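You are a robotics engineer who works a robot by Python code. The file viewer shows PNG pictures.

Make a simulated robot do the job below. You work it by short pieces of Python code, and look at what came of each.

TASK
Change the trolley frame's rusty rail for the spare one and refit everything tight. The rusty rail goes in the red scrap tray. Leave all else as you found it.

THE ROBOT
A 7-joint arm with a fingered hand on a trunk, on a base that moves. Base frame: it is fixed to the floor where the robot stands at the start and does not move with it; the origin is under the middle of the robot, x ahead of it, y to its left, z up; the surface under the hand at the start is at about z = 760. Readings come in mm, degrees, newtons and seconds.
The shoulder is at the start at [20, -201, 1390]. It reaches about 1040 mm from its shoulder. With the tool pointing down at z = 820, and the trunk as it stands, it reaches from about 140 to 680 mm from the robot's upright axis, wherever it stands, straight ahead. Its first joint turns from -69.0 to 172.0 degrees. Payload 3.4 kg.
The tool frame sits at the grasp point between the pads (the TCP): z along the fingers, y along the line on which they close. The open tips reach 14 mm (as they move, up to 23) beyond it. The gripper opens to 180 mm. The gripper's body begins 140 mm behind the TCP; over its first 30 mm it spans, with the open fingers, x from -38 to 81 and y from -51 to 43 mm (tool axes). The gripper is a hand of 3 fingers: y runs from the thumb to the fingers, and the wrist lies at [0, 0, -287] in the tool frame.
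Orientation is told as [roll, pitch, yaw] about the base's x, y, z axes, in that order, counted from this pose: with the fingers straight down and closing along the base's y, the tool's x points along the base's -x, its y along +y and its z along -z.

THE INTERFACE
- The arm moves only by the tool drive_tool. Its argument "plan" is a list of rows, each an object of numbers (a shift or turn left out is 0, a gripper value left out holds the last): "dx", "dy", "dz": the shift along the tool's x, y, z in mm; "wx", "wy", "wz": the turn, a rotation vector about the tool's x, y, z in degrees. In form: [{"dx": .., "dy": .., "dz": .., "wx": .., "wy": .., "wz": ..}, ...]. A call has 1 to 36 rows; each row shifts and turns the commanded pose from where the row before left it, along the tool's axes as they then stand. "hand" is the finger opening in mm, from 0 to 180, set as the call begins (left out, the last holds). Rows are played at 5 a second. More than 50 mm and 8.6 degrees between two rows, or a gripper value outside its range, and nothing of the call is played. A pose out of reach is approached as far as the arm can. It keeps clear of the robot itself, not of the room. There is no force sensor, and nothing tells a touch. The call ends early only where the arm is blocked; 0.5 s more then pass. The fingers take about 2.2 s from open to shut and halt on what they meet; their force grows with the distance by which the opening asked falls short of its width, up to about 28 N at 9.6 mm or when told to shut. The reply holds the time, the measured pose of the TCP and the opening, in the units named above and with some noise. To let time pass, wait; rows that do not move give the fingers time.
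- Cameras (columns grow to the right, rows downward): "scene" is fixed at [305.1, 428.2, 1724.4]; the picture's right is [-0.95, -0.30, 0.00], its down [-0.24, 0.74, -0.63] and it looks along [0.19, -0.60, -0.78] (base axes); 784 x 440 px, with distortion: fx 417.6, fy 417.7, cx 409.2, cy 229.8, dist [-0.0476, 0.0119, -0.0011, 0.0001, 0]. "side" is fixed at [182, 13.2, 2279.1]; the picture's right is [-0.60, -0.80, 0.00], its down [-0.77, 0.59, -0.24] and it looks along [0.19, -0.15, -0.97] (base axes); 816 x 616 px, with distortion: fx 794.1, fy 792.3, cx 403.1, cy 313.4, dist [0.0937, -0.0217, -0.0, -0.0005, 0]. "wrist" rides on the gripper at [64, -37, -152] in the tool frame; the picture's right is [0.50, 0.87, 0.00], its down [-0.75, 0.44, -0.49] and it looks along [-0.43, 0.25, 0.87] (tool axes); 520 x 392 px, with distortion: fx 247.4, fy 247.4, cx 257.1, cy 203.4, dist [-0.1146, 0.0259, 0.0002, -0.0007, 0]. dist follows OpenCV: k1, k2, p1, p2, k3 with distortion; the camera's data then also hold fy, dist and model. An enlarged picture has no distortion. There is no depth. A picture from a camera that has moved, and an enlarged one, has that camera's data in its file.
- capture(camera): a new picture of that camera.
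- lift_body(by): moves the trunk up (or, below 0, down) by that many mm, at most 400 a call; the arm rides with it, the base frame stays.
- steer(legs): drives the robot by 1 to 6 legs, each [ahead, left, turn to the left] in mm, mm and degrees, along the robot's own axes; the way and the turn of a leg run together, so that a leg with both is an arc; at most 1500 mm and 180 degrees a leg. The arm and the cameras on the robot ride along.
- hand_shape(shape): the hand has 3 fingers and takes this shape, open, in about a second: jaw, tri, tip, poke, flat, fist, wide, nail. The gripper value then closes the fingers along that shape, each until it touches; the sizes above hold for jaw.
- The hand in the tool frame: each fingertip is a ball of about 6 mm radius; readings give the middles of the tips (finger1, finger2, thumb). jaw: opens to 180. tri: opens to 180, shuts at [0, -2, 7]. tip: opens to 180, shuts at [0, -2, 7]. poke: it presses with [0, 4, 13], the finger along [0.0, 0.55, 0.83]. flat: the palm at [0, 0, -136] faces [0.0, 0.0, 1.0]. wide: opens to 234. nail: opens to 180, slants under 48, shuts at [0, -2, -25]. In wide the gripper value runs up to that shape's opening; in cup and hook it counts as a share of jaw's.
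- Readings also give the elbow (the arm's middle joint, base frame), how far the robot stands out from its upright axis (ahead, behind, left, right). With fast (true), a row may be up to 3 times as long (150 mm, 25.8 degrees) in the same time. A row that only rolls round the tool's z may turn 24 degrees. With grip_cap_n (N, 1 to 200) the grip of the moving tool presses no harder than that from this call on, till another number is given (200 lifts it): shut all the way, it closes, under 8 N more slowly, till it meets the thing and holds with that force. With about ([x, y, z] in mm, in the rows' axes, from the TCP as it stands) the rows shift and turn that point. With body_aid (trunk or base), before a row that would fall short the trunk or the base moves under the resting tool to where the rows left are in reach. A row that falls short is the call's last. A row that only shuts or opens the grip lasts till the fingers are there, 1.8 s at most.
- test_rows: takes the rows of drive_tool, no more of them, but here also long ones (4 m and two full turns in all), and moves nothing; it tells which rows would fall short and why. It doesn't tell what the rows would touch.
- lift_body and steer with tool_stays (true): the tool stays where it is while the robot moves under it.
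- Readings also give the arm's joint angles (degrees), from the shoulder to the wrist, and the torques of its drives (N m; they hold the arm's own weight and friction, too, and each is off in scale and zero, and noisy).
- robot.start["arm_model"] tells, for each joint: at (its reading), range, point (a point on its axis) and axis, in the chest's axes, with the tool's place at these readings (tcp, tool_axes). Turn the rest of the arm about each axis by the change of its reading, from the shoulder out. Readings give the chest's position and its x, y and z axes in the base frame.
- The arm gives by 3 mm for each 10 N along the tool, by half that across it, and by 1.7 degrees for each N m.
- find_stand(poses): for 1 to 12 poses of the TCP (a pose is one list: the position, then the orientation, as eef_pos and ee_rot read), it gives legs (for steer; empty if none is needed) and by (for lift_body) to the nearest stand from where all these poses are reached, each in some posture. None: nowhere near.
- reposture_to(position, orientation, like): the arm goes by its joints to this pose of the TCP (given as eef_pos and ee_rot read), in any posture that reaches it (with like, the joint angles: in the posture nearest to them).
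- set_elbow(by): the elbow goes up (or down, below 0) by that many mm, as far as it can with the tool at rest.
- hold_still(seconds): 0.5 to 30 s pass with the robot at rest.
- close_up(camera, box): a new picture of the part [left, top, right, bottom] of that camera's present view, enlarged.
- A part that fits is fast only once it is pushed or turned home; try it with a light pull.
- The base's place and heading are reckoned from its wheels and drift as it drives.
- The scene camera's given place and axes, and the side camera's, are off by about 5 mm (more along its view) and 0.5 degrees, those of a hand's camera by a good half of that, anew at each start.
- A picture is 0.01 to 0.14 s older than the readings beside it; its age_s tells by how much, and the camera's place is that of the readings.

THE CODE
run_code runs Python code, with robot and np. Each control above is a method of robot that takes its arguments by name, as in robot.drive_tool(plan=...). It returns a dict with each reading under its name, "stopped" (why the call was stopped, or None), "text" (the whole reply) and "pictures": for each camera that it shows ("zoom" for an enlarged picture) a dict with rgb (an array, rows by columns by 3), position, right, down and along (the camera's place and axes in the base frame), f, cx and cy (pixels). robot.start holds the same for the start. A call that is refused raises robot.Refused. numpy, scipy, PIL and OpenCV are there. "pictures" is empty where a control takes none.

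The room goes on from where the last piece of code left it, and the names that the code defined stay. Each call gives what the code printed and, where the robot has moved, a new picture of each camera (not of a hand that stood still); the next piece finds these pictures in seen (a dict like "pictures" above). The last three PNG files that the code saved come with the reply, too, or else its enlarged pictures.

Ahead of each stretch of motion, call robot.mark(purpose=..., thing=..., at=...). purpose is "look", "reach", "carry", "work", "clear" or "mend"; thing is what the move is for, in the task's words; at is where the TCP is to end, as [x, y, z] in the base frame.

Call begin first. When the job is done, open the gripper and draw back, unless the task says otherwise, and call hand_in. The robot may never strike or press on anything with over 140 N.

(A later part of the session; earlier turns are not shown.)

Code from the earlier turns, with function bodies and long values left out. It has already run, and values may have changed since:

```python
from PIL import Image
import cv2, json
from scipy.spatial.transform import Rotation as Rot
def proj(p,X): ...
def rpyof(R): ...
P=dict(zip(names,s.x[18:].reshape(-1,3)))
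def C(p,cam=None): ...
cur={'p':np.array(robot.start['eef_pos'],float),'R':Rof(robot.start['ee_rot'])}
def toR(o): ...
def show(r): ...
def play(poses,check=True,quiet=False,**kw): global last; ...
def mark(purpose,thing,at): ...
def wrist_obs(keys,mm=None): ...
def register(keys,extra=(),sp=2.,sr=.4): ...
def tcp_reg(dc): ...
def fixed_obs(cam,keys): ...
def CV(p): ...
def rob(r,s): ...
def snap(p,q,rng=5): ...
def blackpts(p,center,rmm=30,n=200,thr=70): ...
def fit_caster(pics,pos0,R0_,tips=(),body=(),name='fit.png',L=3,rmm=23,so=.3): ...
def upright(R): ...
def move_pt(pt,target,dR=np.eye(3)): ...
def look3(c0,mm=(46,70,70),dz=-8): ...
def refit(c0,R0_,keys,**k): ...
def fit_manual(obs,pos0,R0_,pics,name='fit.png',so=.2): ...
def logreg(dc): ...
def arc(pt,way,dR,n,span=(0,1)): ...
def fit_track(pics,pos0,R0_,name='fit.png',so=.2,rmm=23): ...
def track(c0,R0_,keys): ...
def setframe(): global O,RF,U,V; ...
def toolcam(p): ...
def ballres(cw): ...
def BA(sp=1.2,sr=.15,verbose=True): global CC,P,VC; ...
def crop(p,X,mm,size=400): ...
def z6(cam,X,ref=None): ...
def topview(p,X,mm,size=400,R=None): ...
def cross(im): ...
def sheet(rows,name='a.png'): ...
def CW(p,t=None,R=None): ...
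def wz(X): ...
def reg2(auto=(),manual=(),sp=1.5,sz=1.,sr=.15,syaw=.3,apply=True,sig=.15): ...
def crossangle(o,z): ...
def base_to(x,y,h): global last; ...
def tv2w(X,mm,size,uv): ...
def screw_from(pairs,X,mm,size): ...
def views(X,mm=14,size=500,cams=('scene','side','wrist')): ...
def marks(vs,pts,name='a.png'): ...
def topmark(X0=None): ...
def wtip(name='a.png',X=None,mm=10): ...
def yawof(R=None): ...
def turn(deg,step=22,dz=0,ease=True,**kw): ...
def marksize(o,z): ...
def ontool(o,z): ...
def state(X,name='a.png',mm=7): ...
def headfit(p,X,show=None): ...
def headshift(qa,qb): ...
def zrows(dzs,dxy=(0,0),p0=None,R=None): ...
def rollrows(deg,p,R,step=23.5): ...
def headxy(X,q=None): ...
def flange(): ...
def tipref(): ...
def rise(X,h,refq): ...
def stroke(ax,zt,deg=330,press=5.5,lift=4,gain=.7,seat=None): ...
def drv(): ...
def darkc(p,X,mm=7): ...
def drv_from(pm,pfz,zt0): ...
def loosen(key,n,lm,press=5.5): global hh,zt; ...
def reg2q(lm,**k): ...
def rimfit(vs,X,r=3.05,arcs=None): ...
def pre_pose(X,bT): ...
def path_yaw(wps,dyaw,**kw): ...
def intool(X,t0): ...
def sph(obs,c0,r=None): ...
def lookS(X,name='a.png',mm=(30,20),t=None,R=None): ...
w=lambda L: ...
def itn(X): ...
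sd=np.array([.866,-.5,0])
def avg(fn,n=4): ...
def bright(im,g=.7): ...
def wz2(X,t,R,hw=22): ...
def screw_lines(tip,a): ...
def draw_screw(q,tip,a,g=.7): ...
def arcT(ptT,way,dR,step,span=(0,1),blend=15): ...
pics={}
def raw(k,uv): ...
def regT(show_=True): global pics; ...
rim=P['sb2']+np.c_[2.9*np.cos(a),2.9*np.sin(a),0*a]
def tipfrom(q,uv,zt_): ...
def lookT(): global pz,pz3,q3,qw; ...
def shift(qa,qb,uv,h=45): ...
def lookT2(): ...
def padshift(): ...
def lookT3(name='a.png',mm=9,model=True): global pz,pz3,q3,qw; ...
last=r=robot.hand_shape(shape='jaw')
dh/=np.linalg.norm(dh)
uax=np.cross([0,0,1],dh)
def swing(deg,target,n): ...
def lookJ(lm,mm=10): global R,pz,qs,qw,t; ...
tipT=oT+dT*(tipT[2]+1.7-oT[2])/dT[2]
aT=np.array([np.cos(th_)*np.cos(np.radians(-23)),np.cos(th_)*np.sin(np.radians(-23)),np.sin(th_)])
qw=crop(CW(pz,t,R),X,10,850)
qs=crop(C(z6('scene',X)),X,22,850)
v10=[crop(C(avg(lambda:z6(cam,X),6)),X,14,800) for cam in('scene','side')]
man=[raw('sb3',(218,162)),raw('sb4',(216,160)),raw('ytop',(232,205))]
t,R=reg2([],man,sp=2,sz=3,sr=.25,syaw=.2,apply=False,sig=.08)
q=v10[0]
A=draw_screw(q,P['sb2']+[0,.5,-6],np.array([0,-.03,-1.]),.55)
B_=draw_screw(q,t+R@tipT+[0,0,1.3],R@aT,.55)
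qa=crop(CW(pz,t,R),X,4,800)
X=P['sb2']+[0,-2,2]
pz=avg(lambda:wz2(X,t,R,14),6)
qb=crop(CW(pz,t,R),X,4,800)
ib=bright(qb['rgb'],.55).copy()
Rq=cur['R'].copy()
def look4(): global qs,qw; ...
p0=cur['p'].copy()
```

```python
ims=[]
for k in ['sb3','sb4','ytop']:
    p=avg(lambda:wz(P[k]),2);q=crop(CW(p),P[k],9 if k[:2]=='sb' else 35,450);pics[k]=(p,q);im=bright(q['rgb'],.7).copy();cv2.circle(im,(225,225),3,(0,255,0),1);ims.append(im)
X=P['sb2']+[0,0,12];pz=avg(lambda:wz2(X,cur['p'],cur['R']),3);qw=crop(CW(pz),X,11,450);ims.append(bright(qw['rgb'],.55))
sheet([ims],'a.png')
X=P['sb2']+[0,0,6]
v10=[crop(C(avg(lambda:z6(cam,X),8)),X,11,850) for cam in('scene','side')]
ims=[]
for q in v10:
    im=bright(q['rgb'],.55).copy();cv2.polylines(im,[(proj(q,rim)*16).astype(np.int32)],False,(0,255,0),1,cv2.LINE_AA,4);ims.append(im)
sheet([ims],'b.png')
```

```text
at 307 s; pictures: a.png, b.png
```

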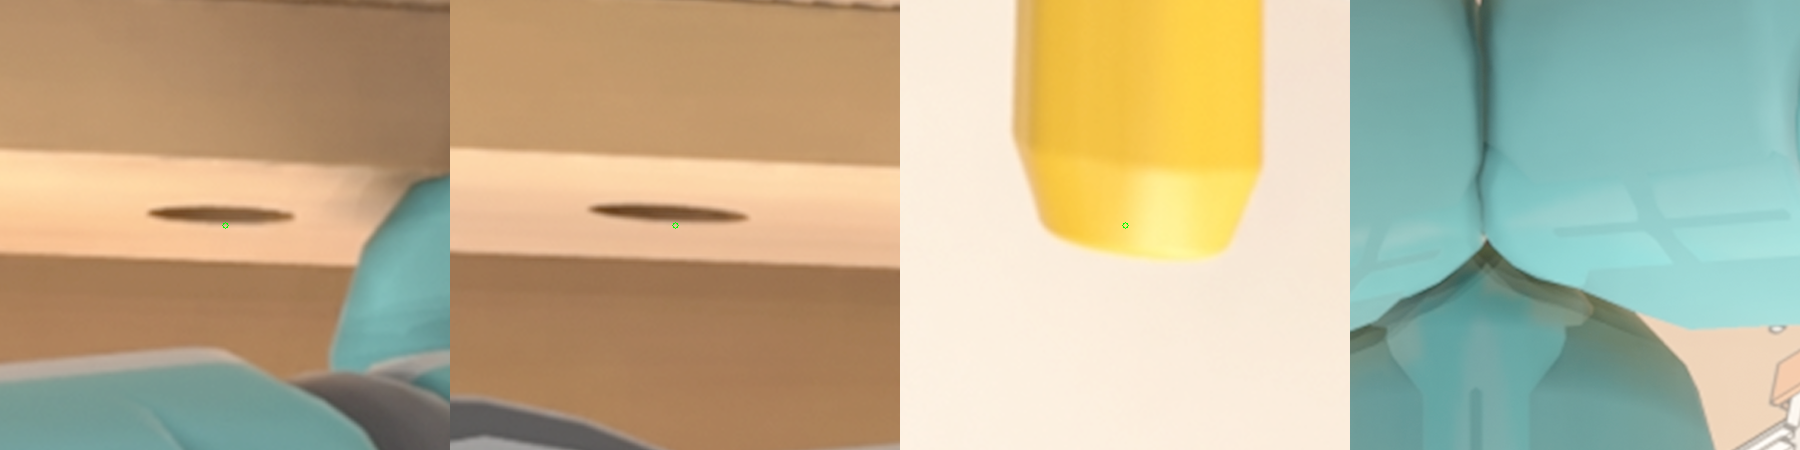

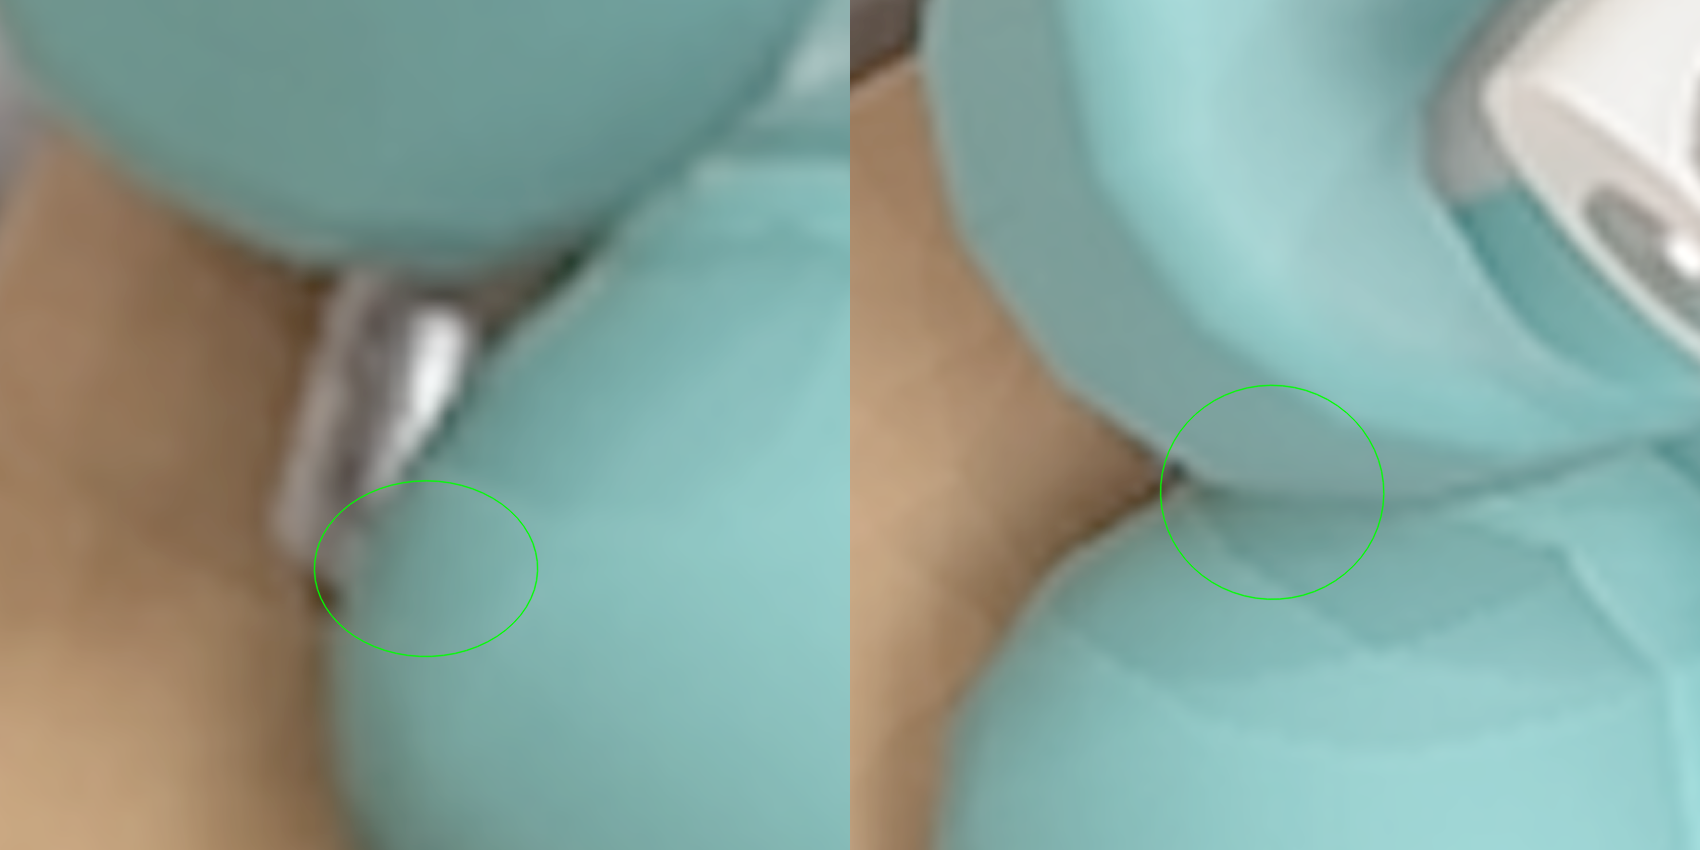

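```python
p0=cur['p'].copy()
play([(p0+[-.3,0,1.2],Rq),(p0+[-2.3,.1,1.2],Rq)]);print(last['fingertips'])
def look5():
    global v10
    X=P['sb2']+[0,0,6]
    v10=[crop(C(avg(lambda:z6(cam,X),5)),X,11,700) for cam in('scene','side')]
    X=P['sb2']+[0,-2,8];pz=avg(lambda:wz2(X,cur['p'],cur['R']),2);v10.append(crop(CW(pz),X,11,700))
    ims=[]
    for q in v10:
        im=bright(q['rgb'],.55).copy();cv2.polylines(im,[(proj(q,rim)*16).astype(np.int32)],False,(0,255,0),1,cv2.LINE_AA,4);ims.append(im)
    sheet([ims],'a.png')
look5()
```

```text
t 308.3 pos [ 512.1 -278.7  797.4] d [ 0.58  3.7  -0.22] rot [43.6, -50.2, -40.5] w 5.4 stop None
   q [29.1, 60.9, -99.5, 91.6, -66.6, -46.4, 80.9] tq [4.71, 17.29, 4.57, 3.91, -0.27, -0.81, -0.01] chest [30.4, -14.5, 1392.6]
[[6.3, 3.1, 6.2], [-6.6, 4.2, 6.8], [-0.2, -5.8, 6.3]]
at 308 s; pictures: scene, wrist, side
```

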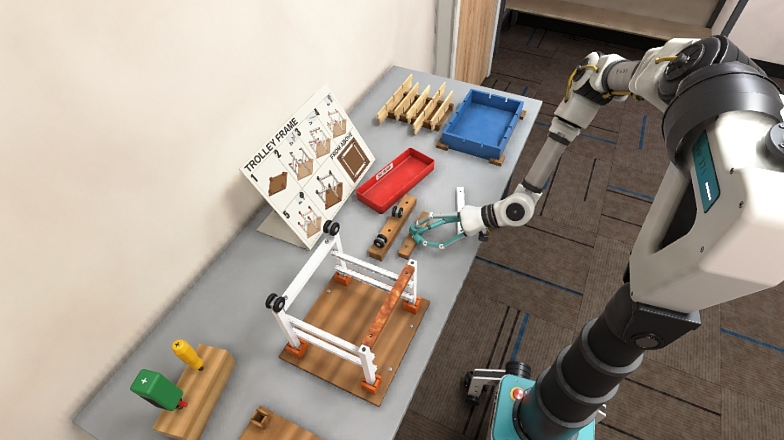

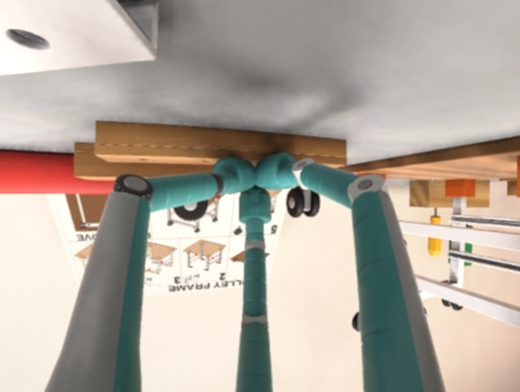

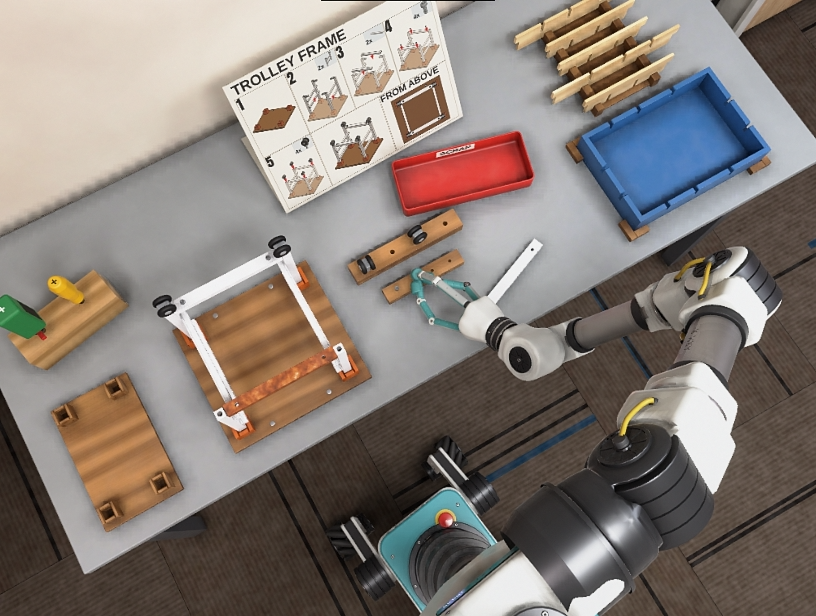

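```python
look5()
Image.open('a.png').save('c.png')
```

```text
at 308 s; pictures: none, as the robot has not moved
```

```python
im=Image.open('a.png');print(im.size);im.resize((1800,600),Image.LANCZOS).save('b.png')
```

```text
(2100, 700)
at 308 s; pictures: b.png
```

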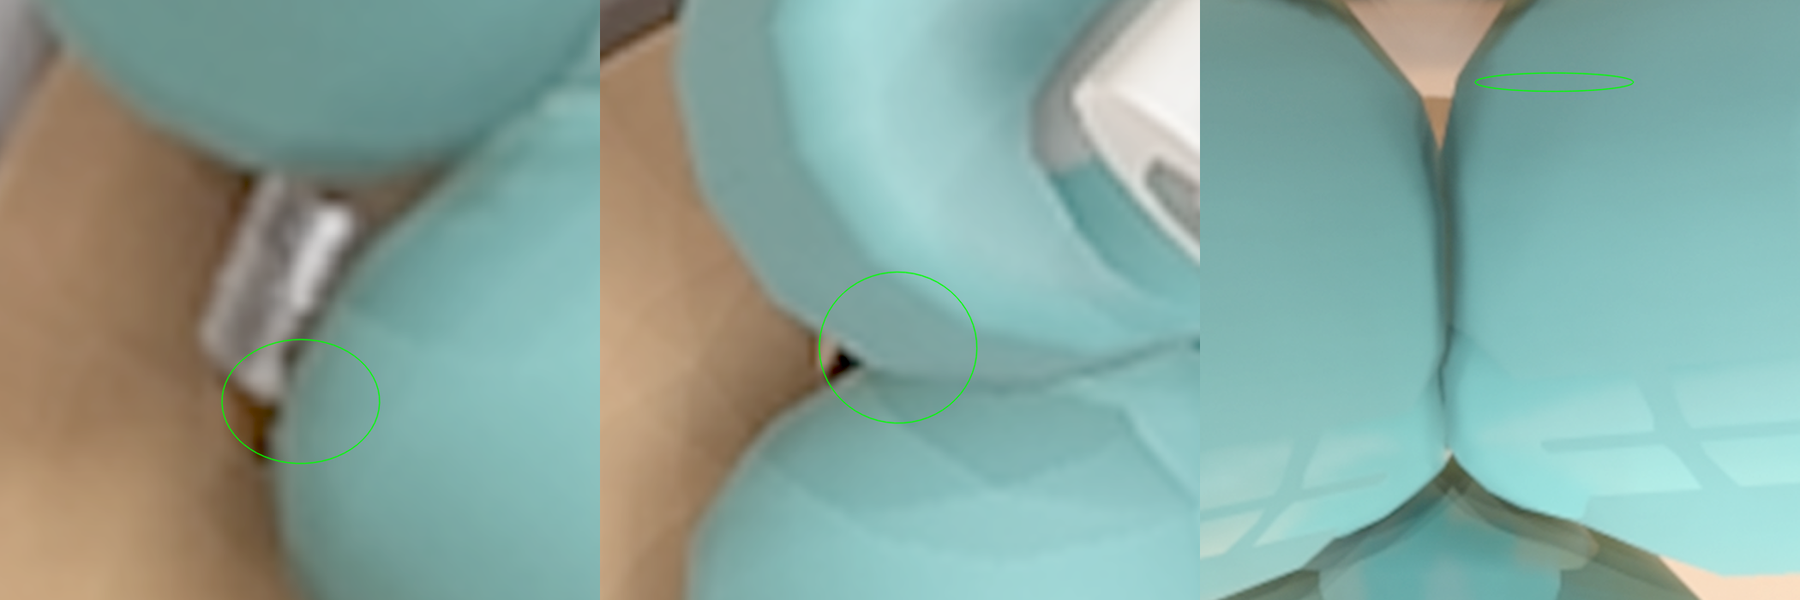

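```python
cur['p']=cur['p']+[.2,.15,.5]
T_=P['sb2']+[2.15,-1.0,-.2];lowT=np.array([0,.4,6.3])+sd*5.3
l_=np.cross(-dh,[0,0,-1.]);l_=l_*np.sign(l_[1])
L0=cur['p']+Rq@lowT;print('lower balls from tip',L0-T_,np.linalg.norm(L0-T_),(L0-T_)@l_)
L1=T_+13.9*(dh*np.sin(np.radians(52))+np.array([0,0,np.cos(np.radians(52))]))+[.6,0,1.2];print(L1-T_)
ps=[(cur['p'].copy(),Rq),(cur['p'].copy(),Rq)]
for f in (.12,.32,.54,.76,.92,1):
    Rk=Rot.from_rotvec(uax*np.radians(-33*f)).as_matrix()@Rq;ps.append((L0+(L1-L0)*f-Rk@lowT,Rk))
play(ps,hand=9.2);print(last['fingertips'])
t,R=reg2(['sb3','sb4'],sp=2,sz=2,sr=.2,apply=False,sig=.1)
X=P['sb2']+[-2,0,8];qs=crop(C(avg(lambda:z6('scene',X),5)),X,15,850);qw=crop(CW(avg(lambda:wz2(X,t,R),3),t,R),X,11,850)
ims=[]
for q in (qs,qw):
    im=bright(q['rgb'],.6).copy();cv2.polylines(im,[(proj(q,rim)*16).astype(np.int32)],False,(0,255,0),1,cv2.LINE_AA,4);ims.append(im)
sheet([ims],'a.png');print('lower balls',t+R@lowT-T_,np.linalg.norm(t+R@lowT-T_))
```

```text
lower balls from tip [-10.69  -4.26   8.79] 14.474775303678065 -2.2860437246310212
[-10.18  -1.95   9.76]
t 310.6 pos [ 517.6 -273.4  800.6] d [0.88 5.73 0.91] rot [15.9, -25.4, -22.8] w 10.1 stop None
   q [54.5, 63.1, -113.1, 111.2, 5.0, -40.9, 27.5] tq [6.0, 10.06, 3.59, 3.31, 0.4, -0.19, -0.06] chest [30.5, -13.9, 1392.7]
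[[9.6, 5.0, 6.6], [-12.0, 7.5, 7.8], [-0.7, -10.8, 6.6]]
reg [ 0.03  1.04  0.82 -0.05  0.01  0.08] res [ 0.01 -0.02 -0.01  0.02] -> [ 516.76 -278.09  800.52] [ 15.98 -25.68 -23.19]
lower balls [-10.15  -0.91  10.58] 14.68830305778807
at 311 s; pictures: scene, wrist, side, a.png
```

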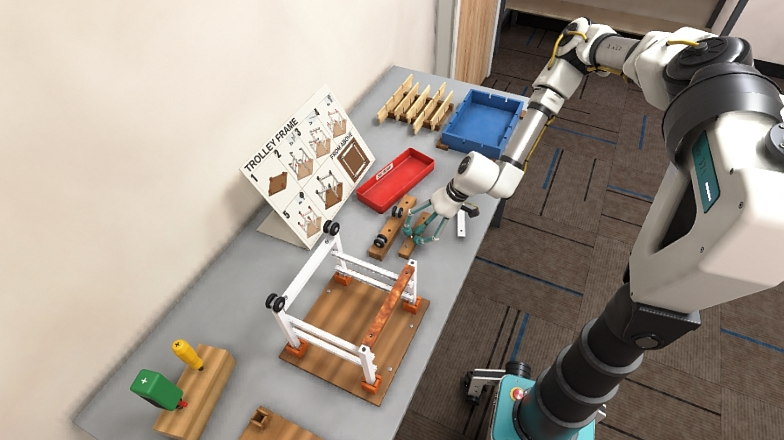

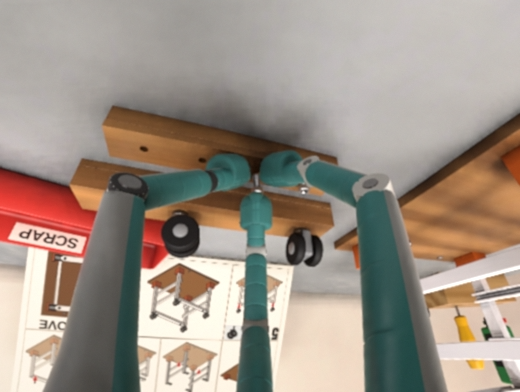

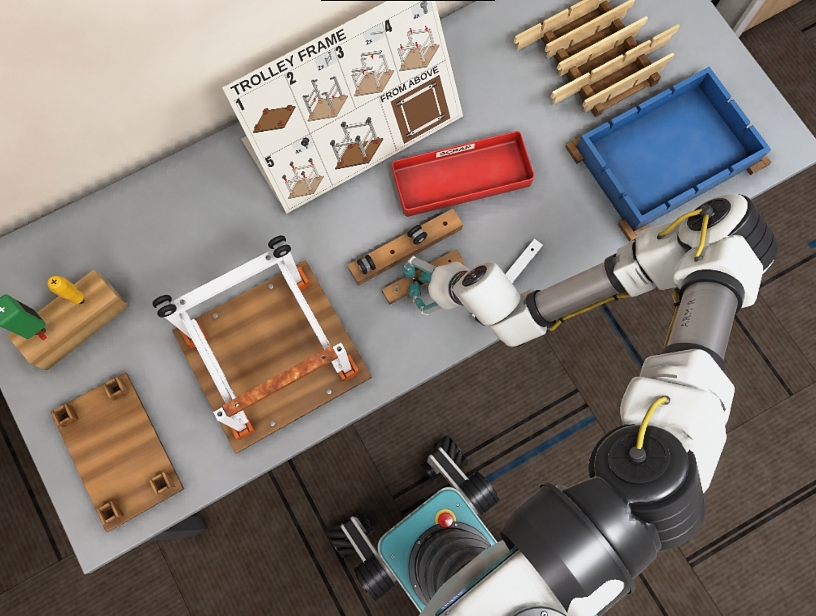

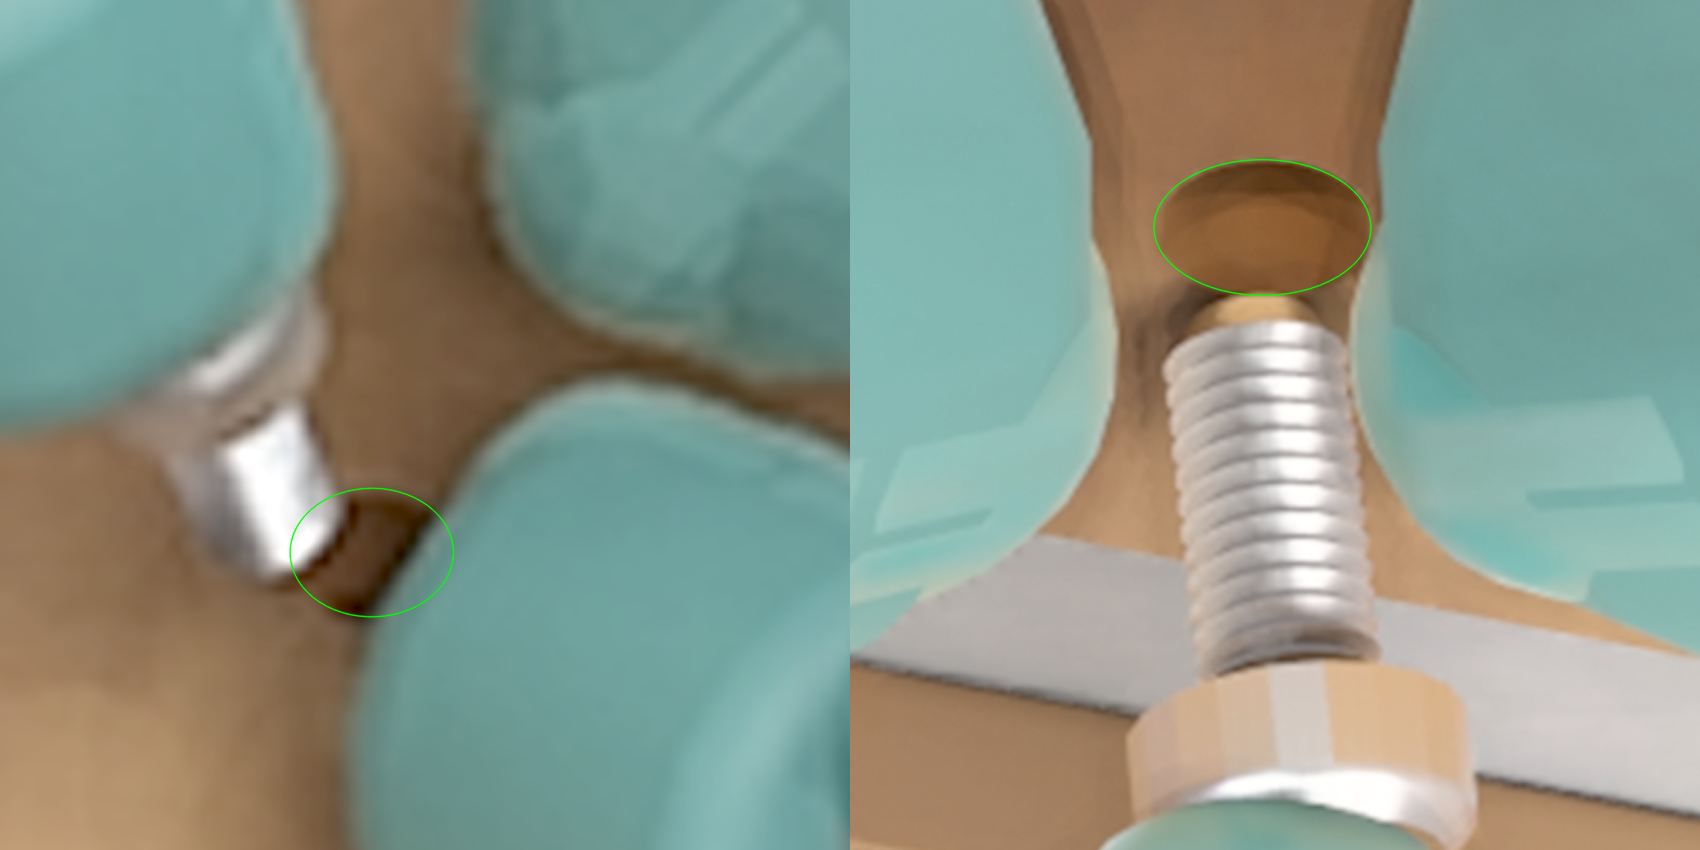

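```python
import inspect
X=P['sb2']+[5,0,7]
pz=avg(lambda:wz2(X,t,R),4);qw=crop(CW(pz,t,R),X,13,620);qs=crop(C(avg(lambda:z6('scene',X),6)),X,18,620);qd=crop(C(avg(lambda:z6('side',X),6)),X,22,620)
ims=[]
for q in (qs,qd,qw):
    im=bright(q['rgb'],.6).copy();cv2.polylines(im,[(proj(q,rim)*16).astype(np.int32)],False,(0,255,0),1,cv2.LINE_AA,4);ims.append(im)
sheet([ims],'a.png')
print(last['fingertips'],last['gripper_width'])
for q in (qs,qd,qw): print(q['position'],(X-q['position'])/np.linalg.norm(X-q['position']))
```

```text
[[9.6, 5.0, 6.6], [-12.0, 7.5, 7.8], [-0.7, -10.8, 6.6]] 10.1
[ 305.79  431.63 1726.4 ] [ 0.19 -0.59 -0.78]
[ 179.64   13.17 2275.2 ] [ 0.22 -0.19 -0.96]
[ 379.64 -301.88  897.63] [ 0.8   0.14 -0.58]
at 311 s; pictures: a.png
```

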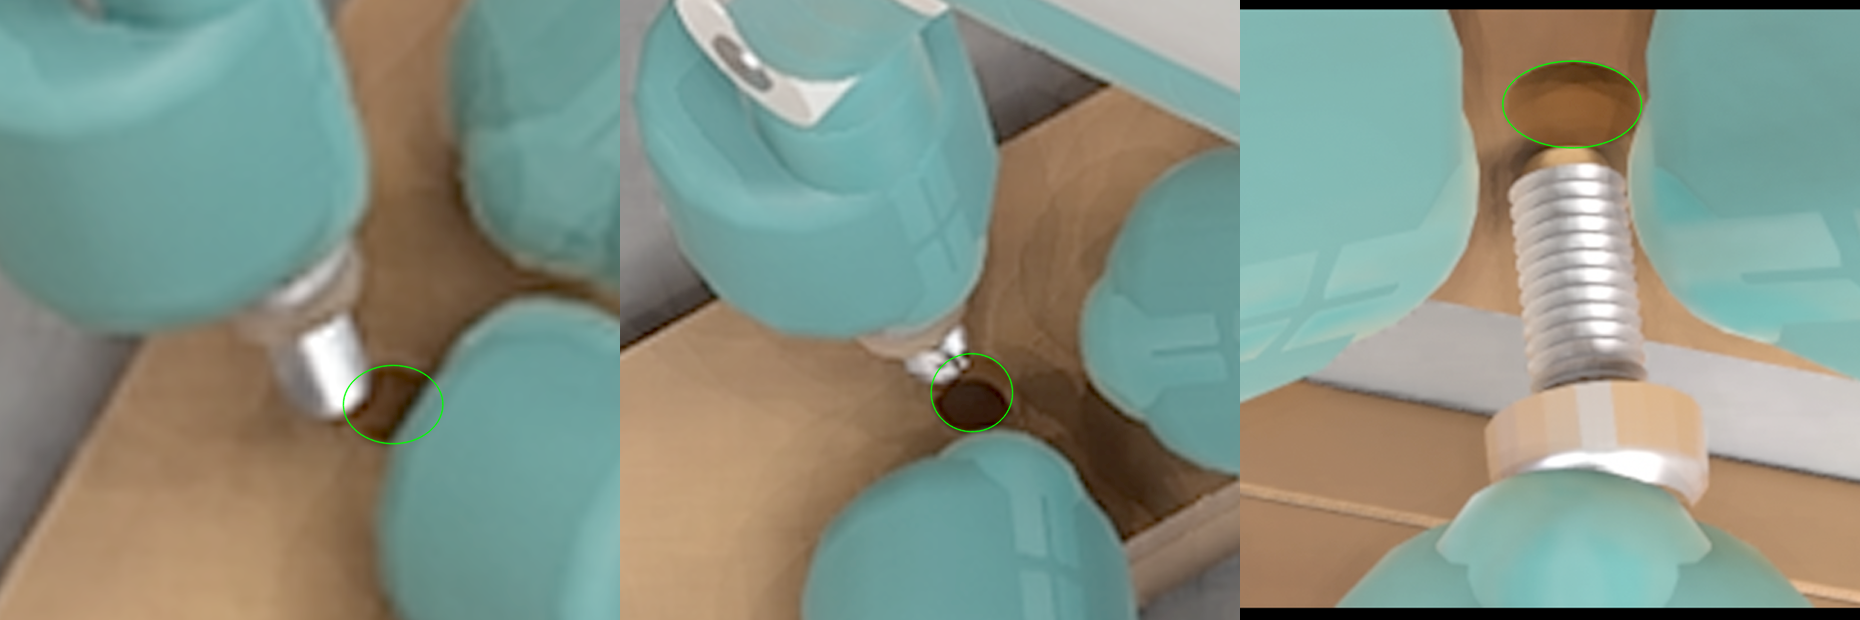

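```python
def ov(tip,a,name='a.png',vs=None):
    ims=[]
    for q in (vs or (qs,qd,qw)):
        im=draw_screw(q,tip,a,.6);cv2.polylines(im,[(proj(q,rim)*16).astype(np.int32)],False,(0,255,0),1,cv2.LINE_AA,4);ims.append(im)
    sheet([ims],name)
def ax(th,az): th,az=np.radians([th,az]);return np.array([np.sin(th)*np.cos(az),np.sin(th)*np.sin(az),np.cos(th)])
tips=[t+R@np.array(v) for v in last['fingertips']];print([ (v-P['sb2']).round(1) for v in tips]);print(aT)
ov(P['sb2']+[3.8,.5,.5],ax(18,0))
```

```text
[array([-10. ,   6.6,   9.7]), array([ 9.1,  1.4, 18.7]), array([ -5.8, -11.7,  10.3])]
[ 0.86 -0.37  0.34]
at 311 s; pictures: a.png
```

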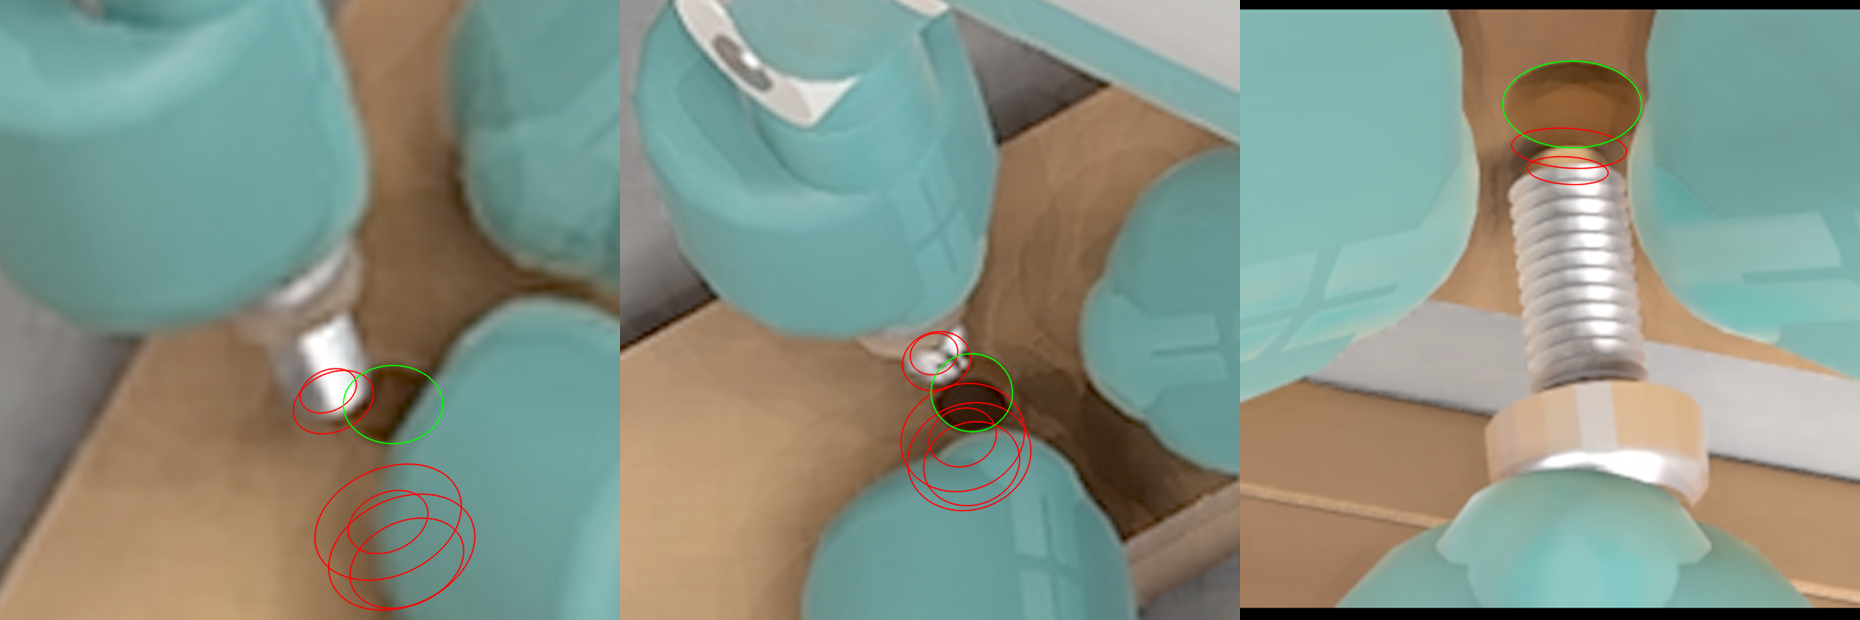

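```python
ov(P['sb2']+[3.6,.5,.2],-ax(15,0))
import PIL.Image as I_
a1=np.array(I_.open('a.png'));ov(P['sb2']+[3.6,.5,.3],-ax(22,0),'b.png')
```

```text
at 311 s; pictures: a.png, b.png
```

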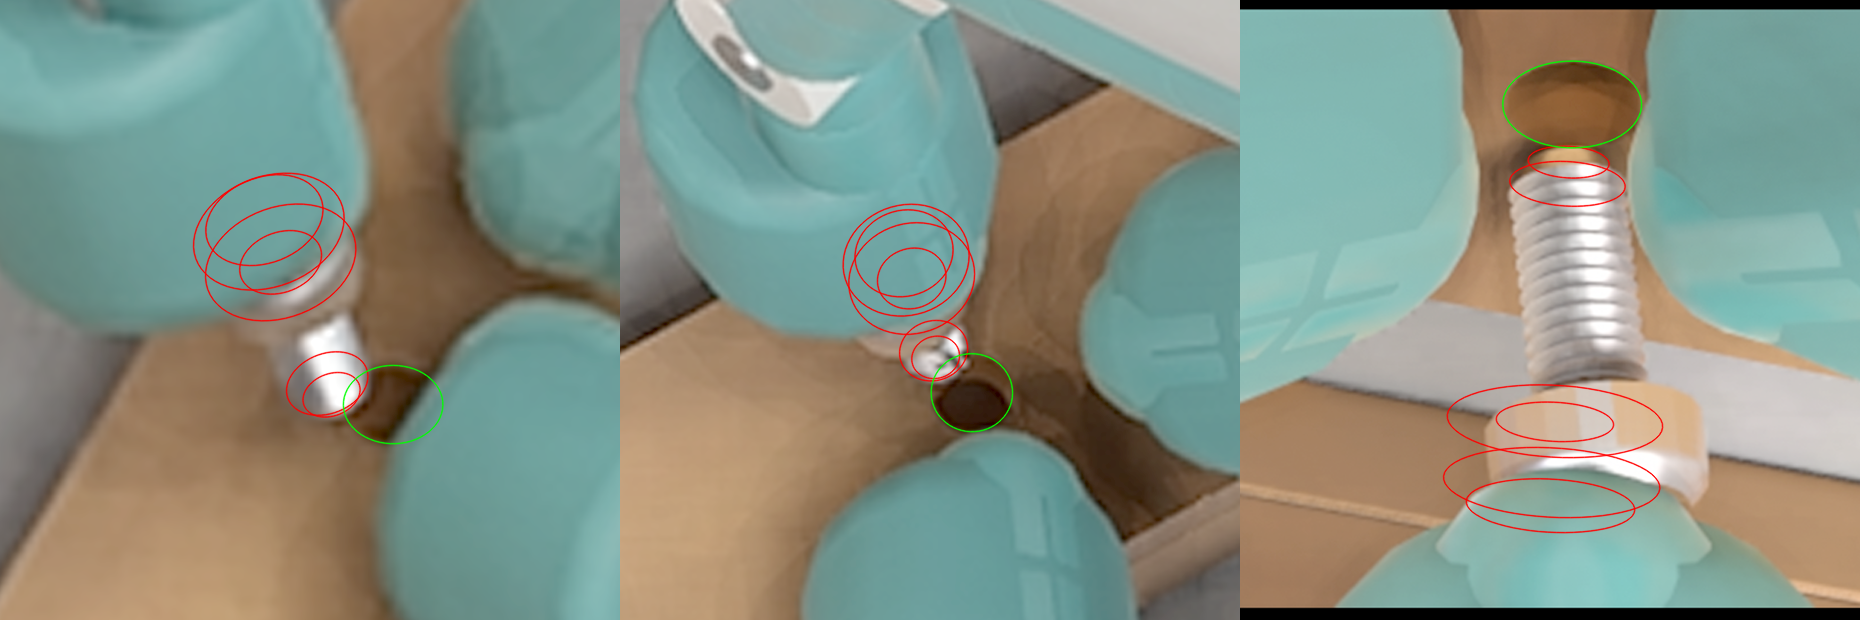

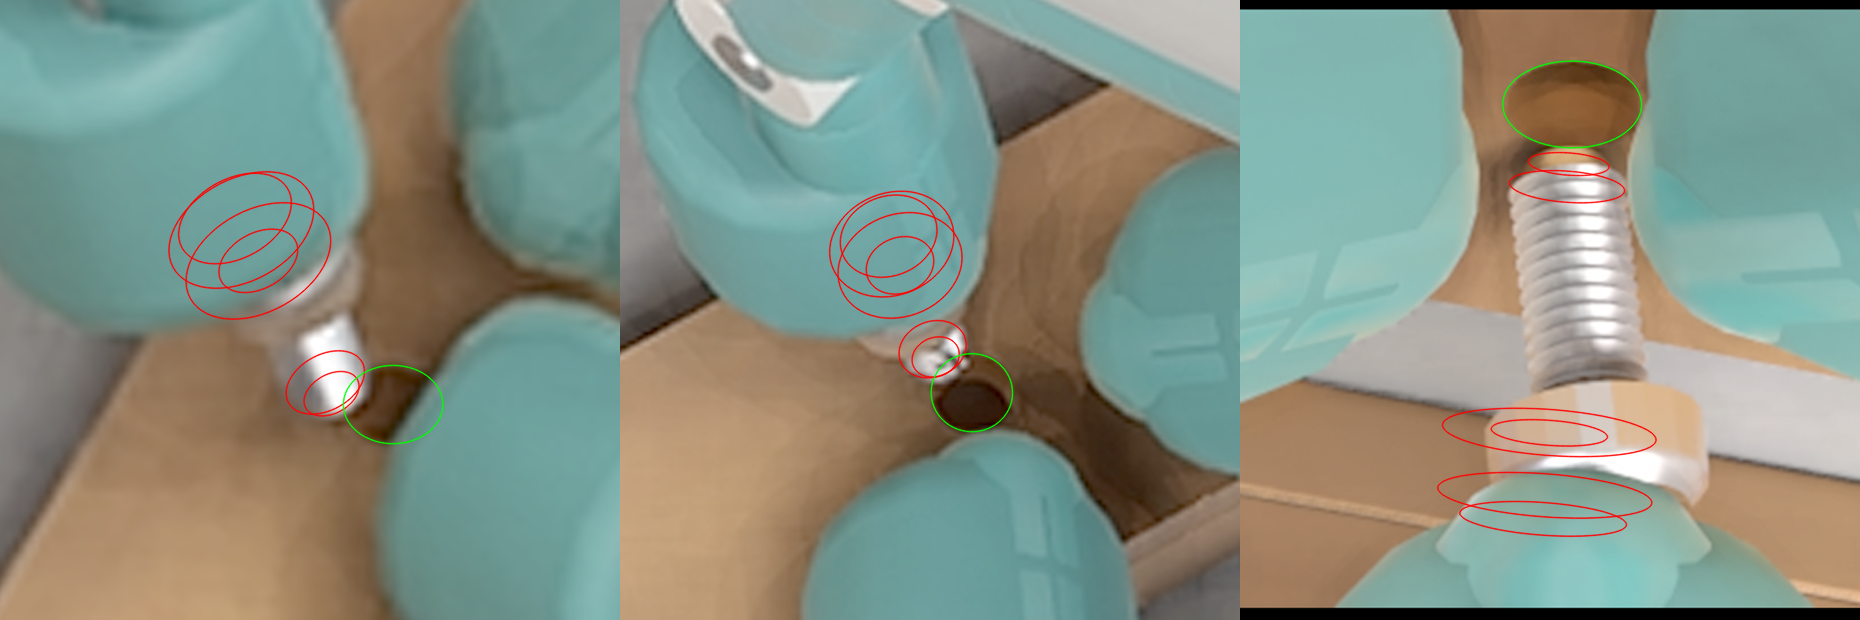

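```python
ov(P['sb2']+[3.5,.5,.2],-ax(11,50));ov(P['sb2']+[3.5,.5,.2],-ax(14,38),'b.png')
```

```text
at 311 s; pictures: a.png, b.png
```

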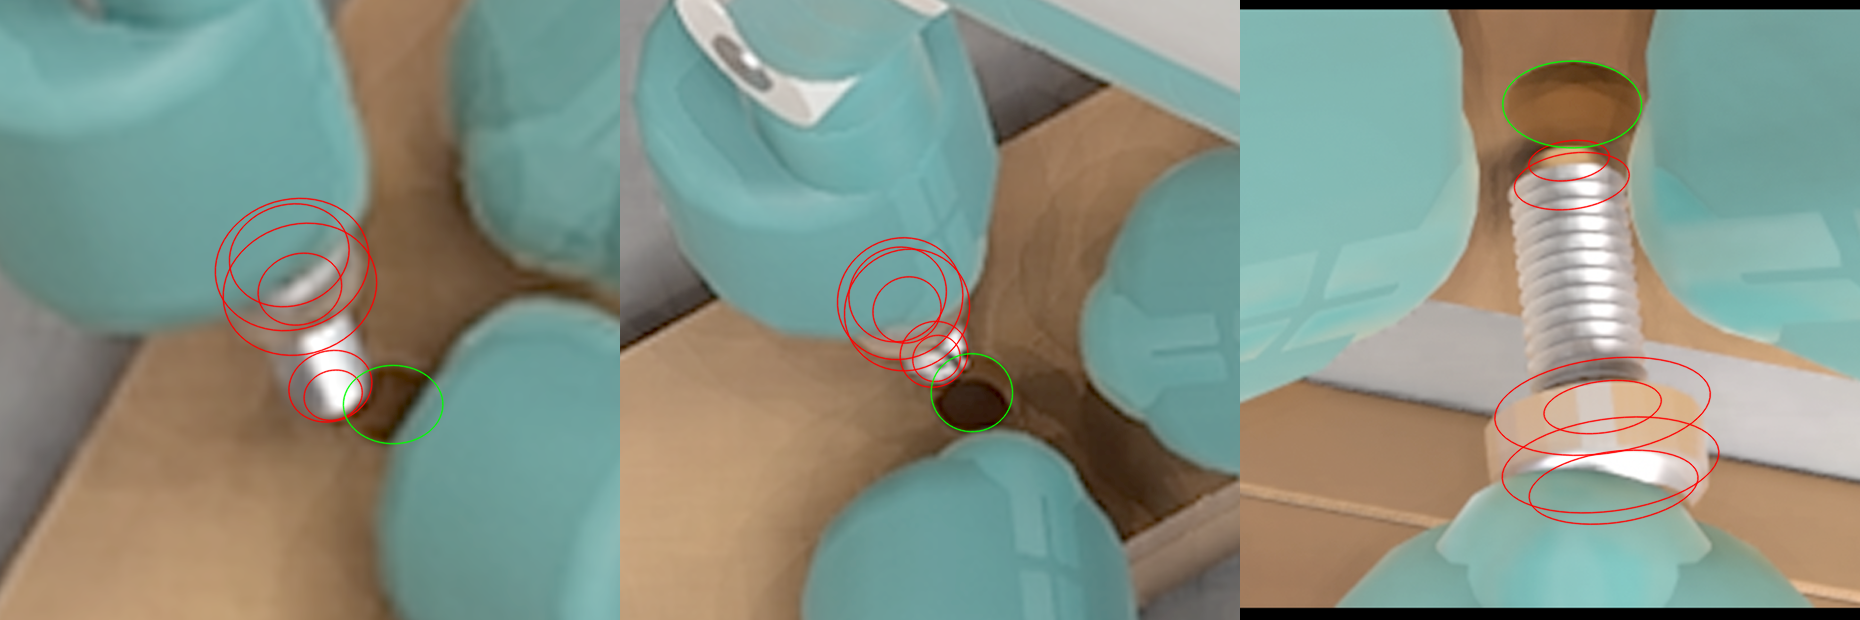

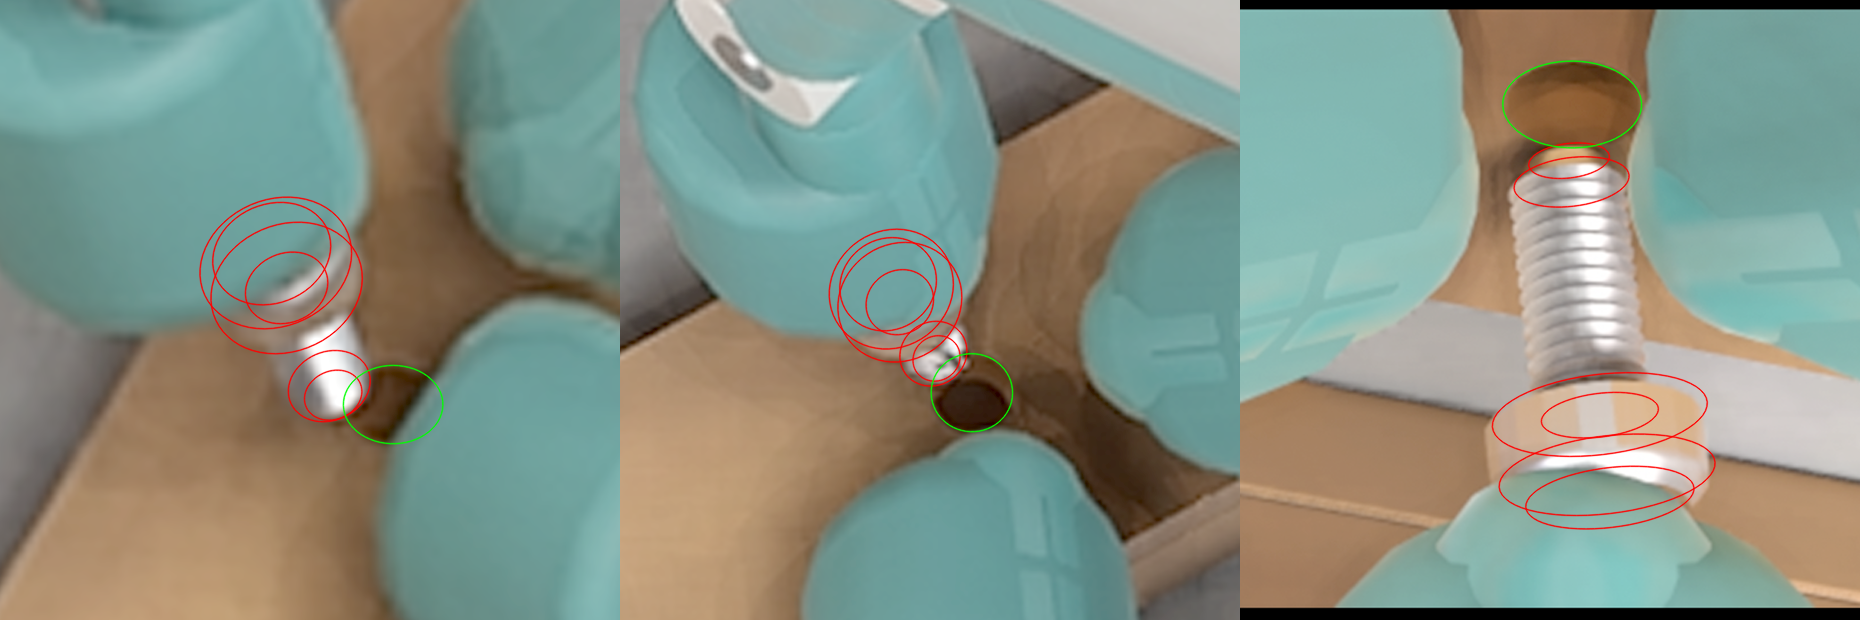

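```python
def look6(tip=None,a=None,name='a.png',reg=False):
    global qs,qd,qw,t,R
    if reg: t,R=reg2(reg,sp=2,sz=2,sr=.2,apply=False,sig=.1)
    X=P['sb2']+[4,0,7]
    pz=avg(lambda:wz2(X,t,R),3);qw=crop(CW(pz,t,R),X,13,620);qs=crop(C(avg(lambda:z6('scene',X),5)),X,18,620);qd=crop(C(avg(lambda:z6('side',X),5)),X,22,620)
    if tip is not None: ov(tip,a,name)
    else:
        ims=[]
        for q in (qs,qd,qw):
            im=bright(q['rgb'],.6).copy();cv2.polylines(im,[(proj(q,rim)*16).astype(np.int32)],False,(0,255,0),1,cv2.LINE_AA,4);ims.append(im)
        sheet([ims],name)
mark('mend','right screw',t)
r=robot.hold_still(seconds=5);show(r);print(r['fingertips'])
look6(P['sb2']+[3.5,.5,.2],-ax(14.5,30))
```

```text
t 315.7 pos [ 517.1 -273.6  801.5] d [0.38 5.53 1.81] rot [15.9, -25.4, -22.8] w 9.4 stop None
   q [54.6, 63.1, -113.1, 111.3, 5.0, -40.9, 27.4] tq [4.99, 10.23, 3.13, 2.64, 0.67, -0.08, -0.04] chest [29.7, -11.7, 1393.8]
[[9.6, 5.0, 6.6], [-9.6, 5.4, 6.9], [-0.7, -10.8, 6.6]]
at 316 s; pictures: scene, wrist, side, a.png
```

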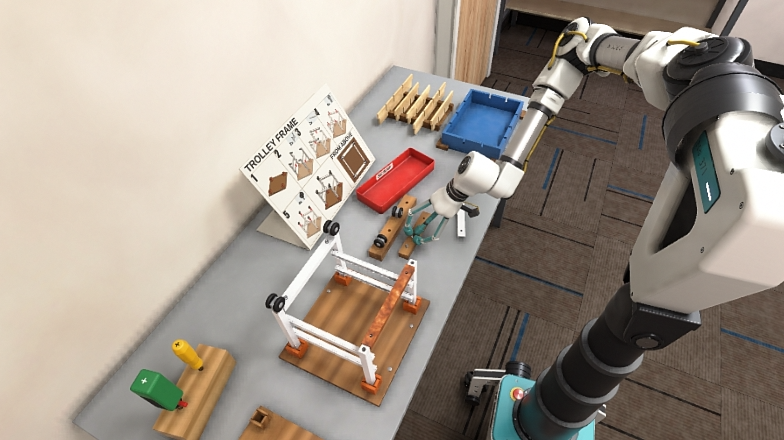

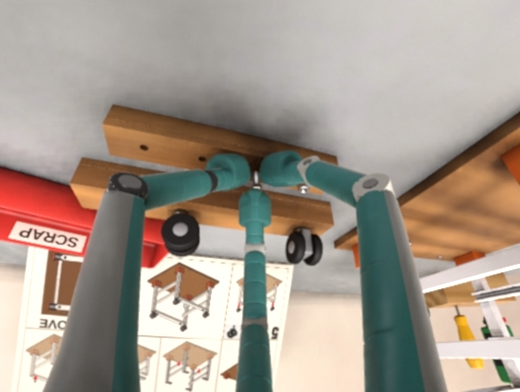

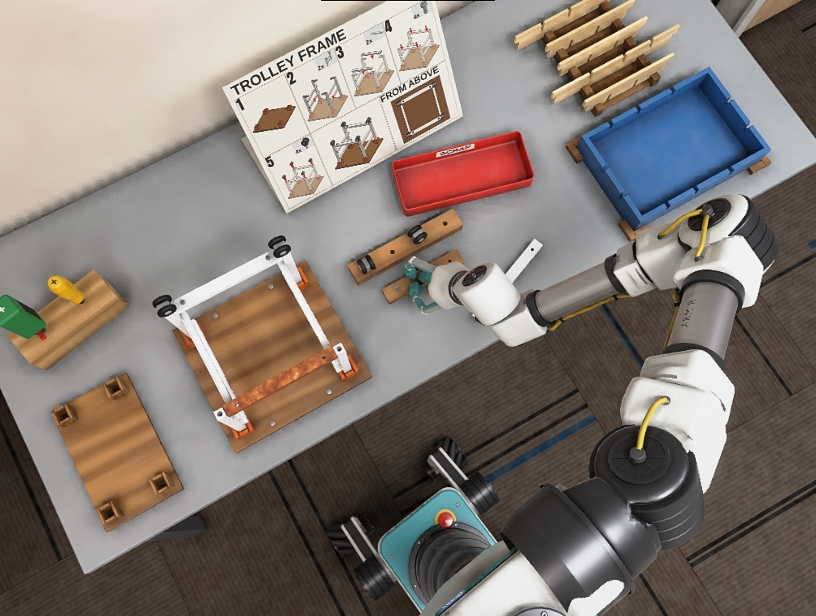

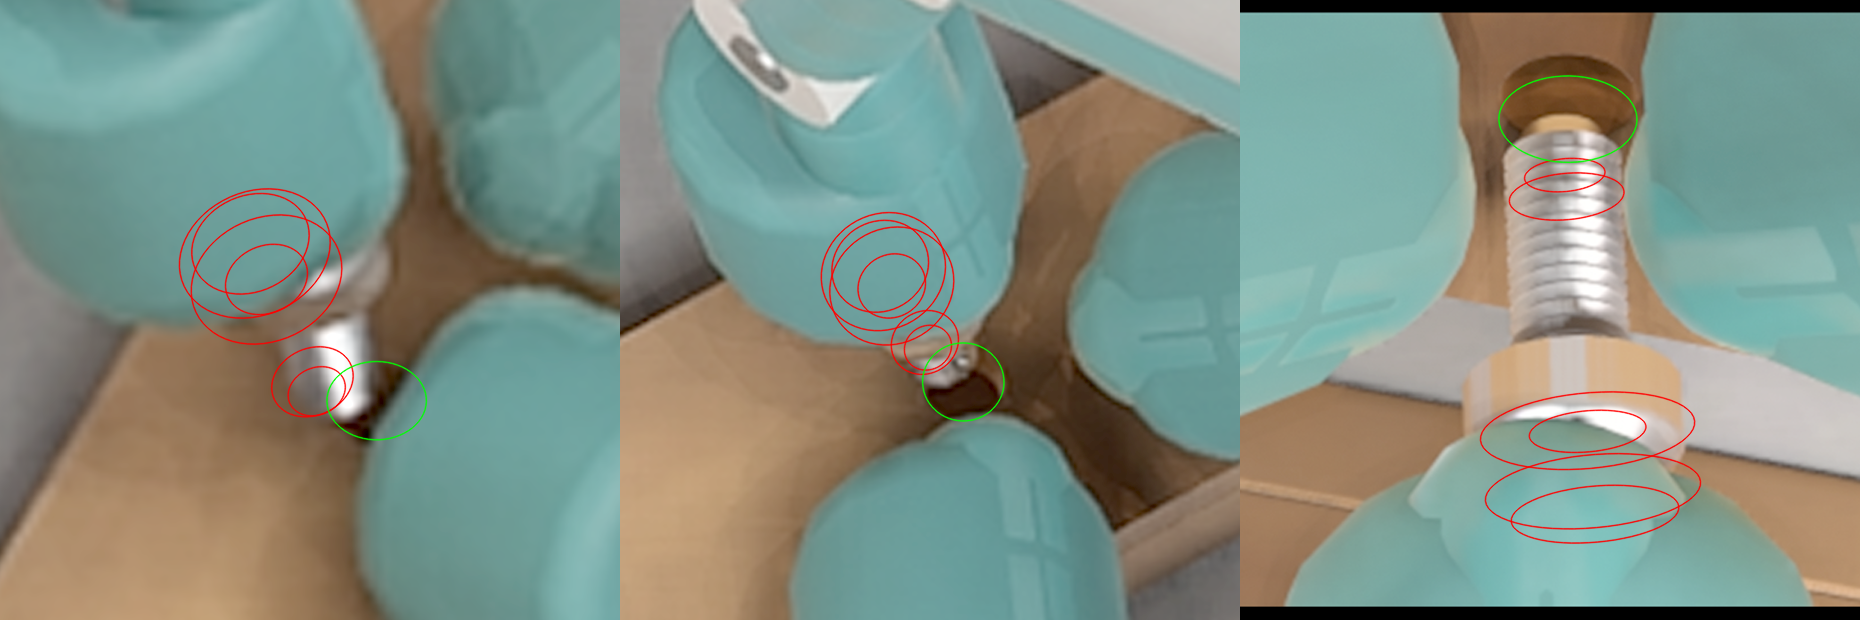

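```python
last=r
t,R=reg2(['sb3','sb4','cb4'],sp=2,sz=2,sr=.2,apply=False,sig=.1);print(t,rpyof(R))
look6(P['sb2']+[1.7,.3,-.4],-ax(14,15))
```

```text
bad cb4 3.98
reg [ 0.31  1.17  1.75 -0.06  0.    0.08] res [ 0.02 -0.01 -0.01  0.02] -> [ 517.03 -277.96  801.44] [ 15.97 -25.69 -23.19]
[ 517.03 -277.96  801.44] [ 15.97 -25.69 -23.19]
at 316 s; pictures: a.png
```

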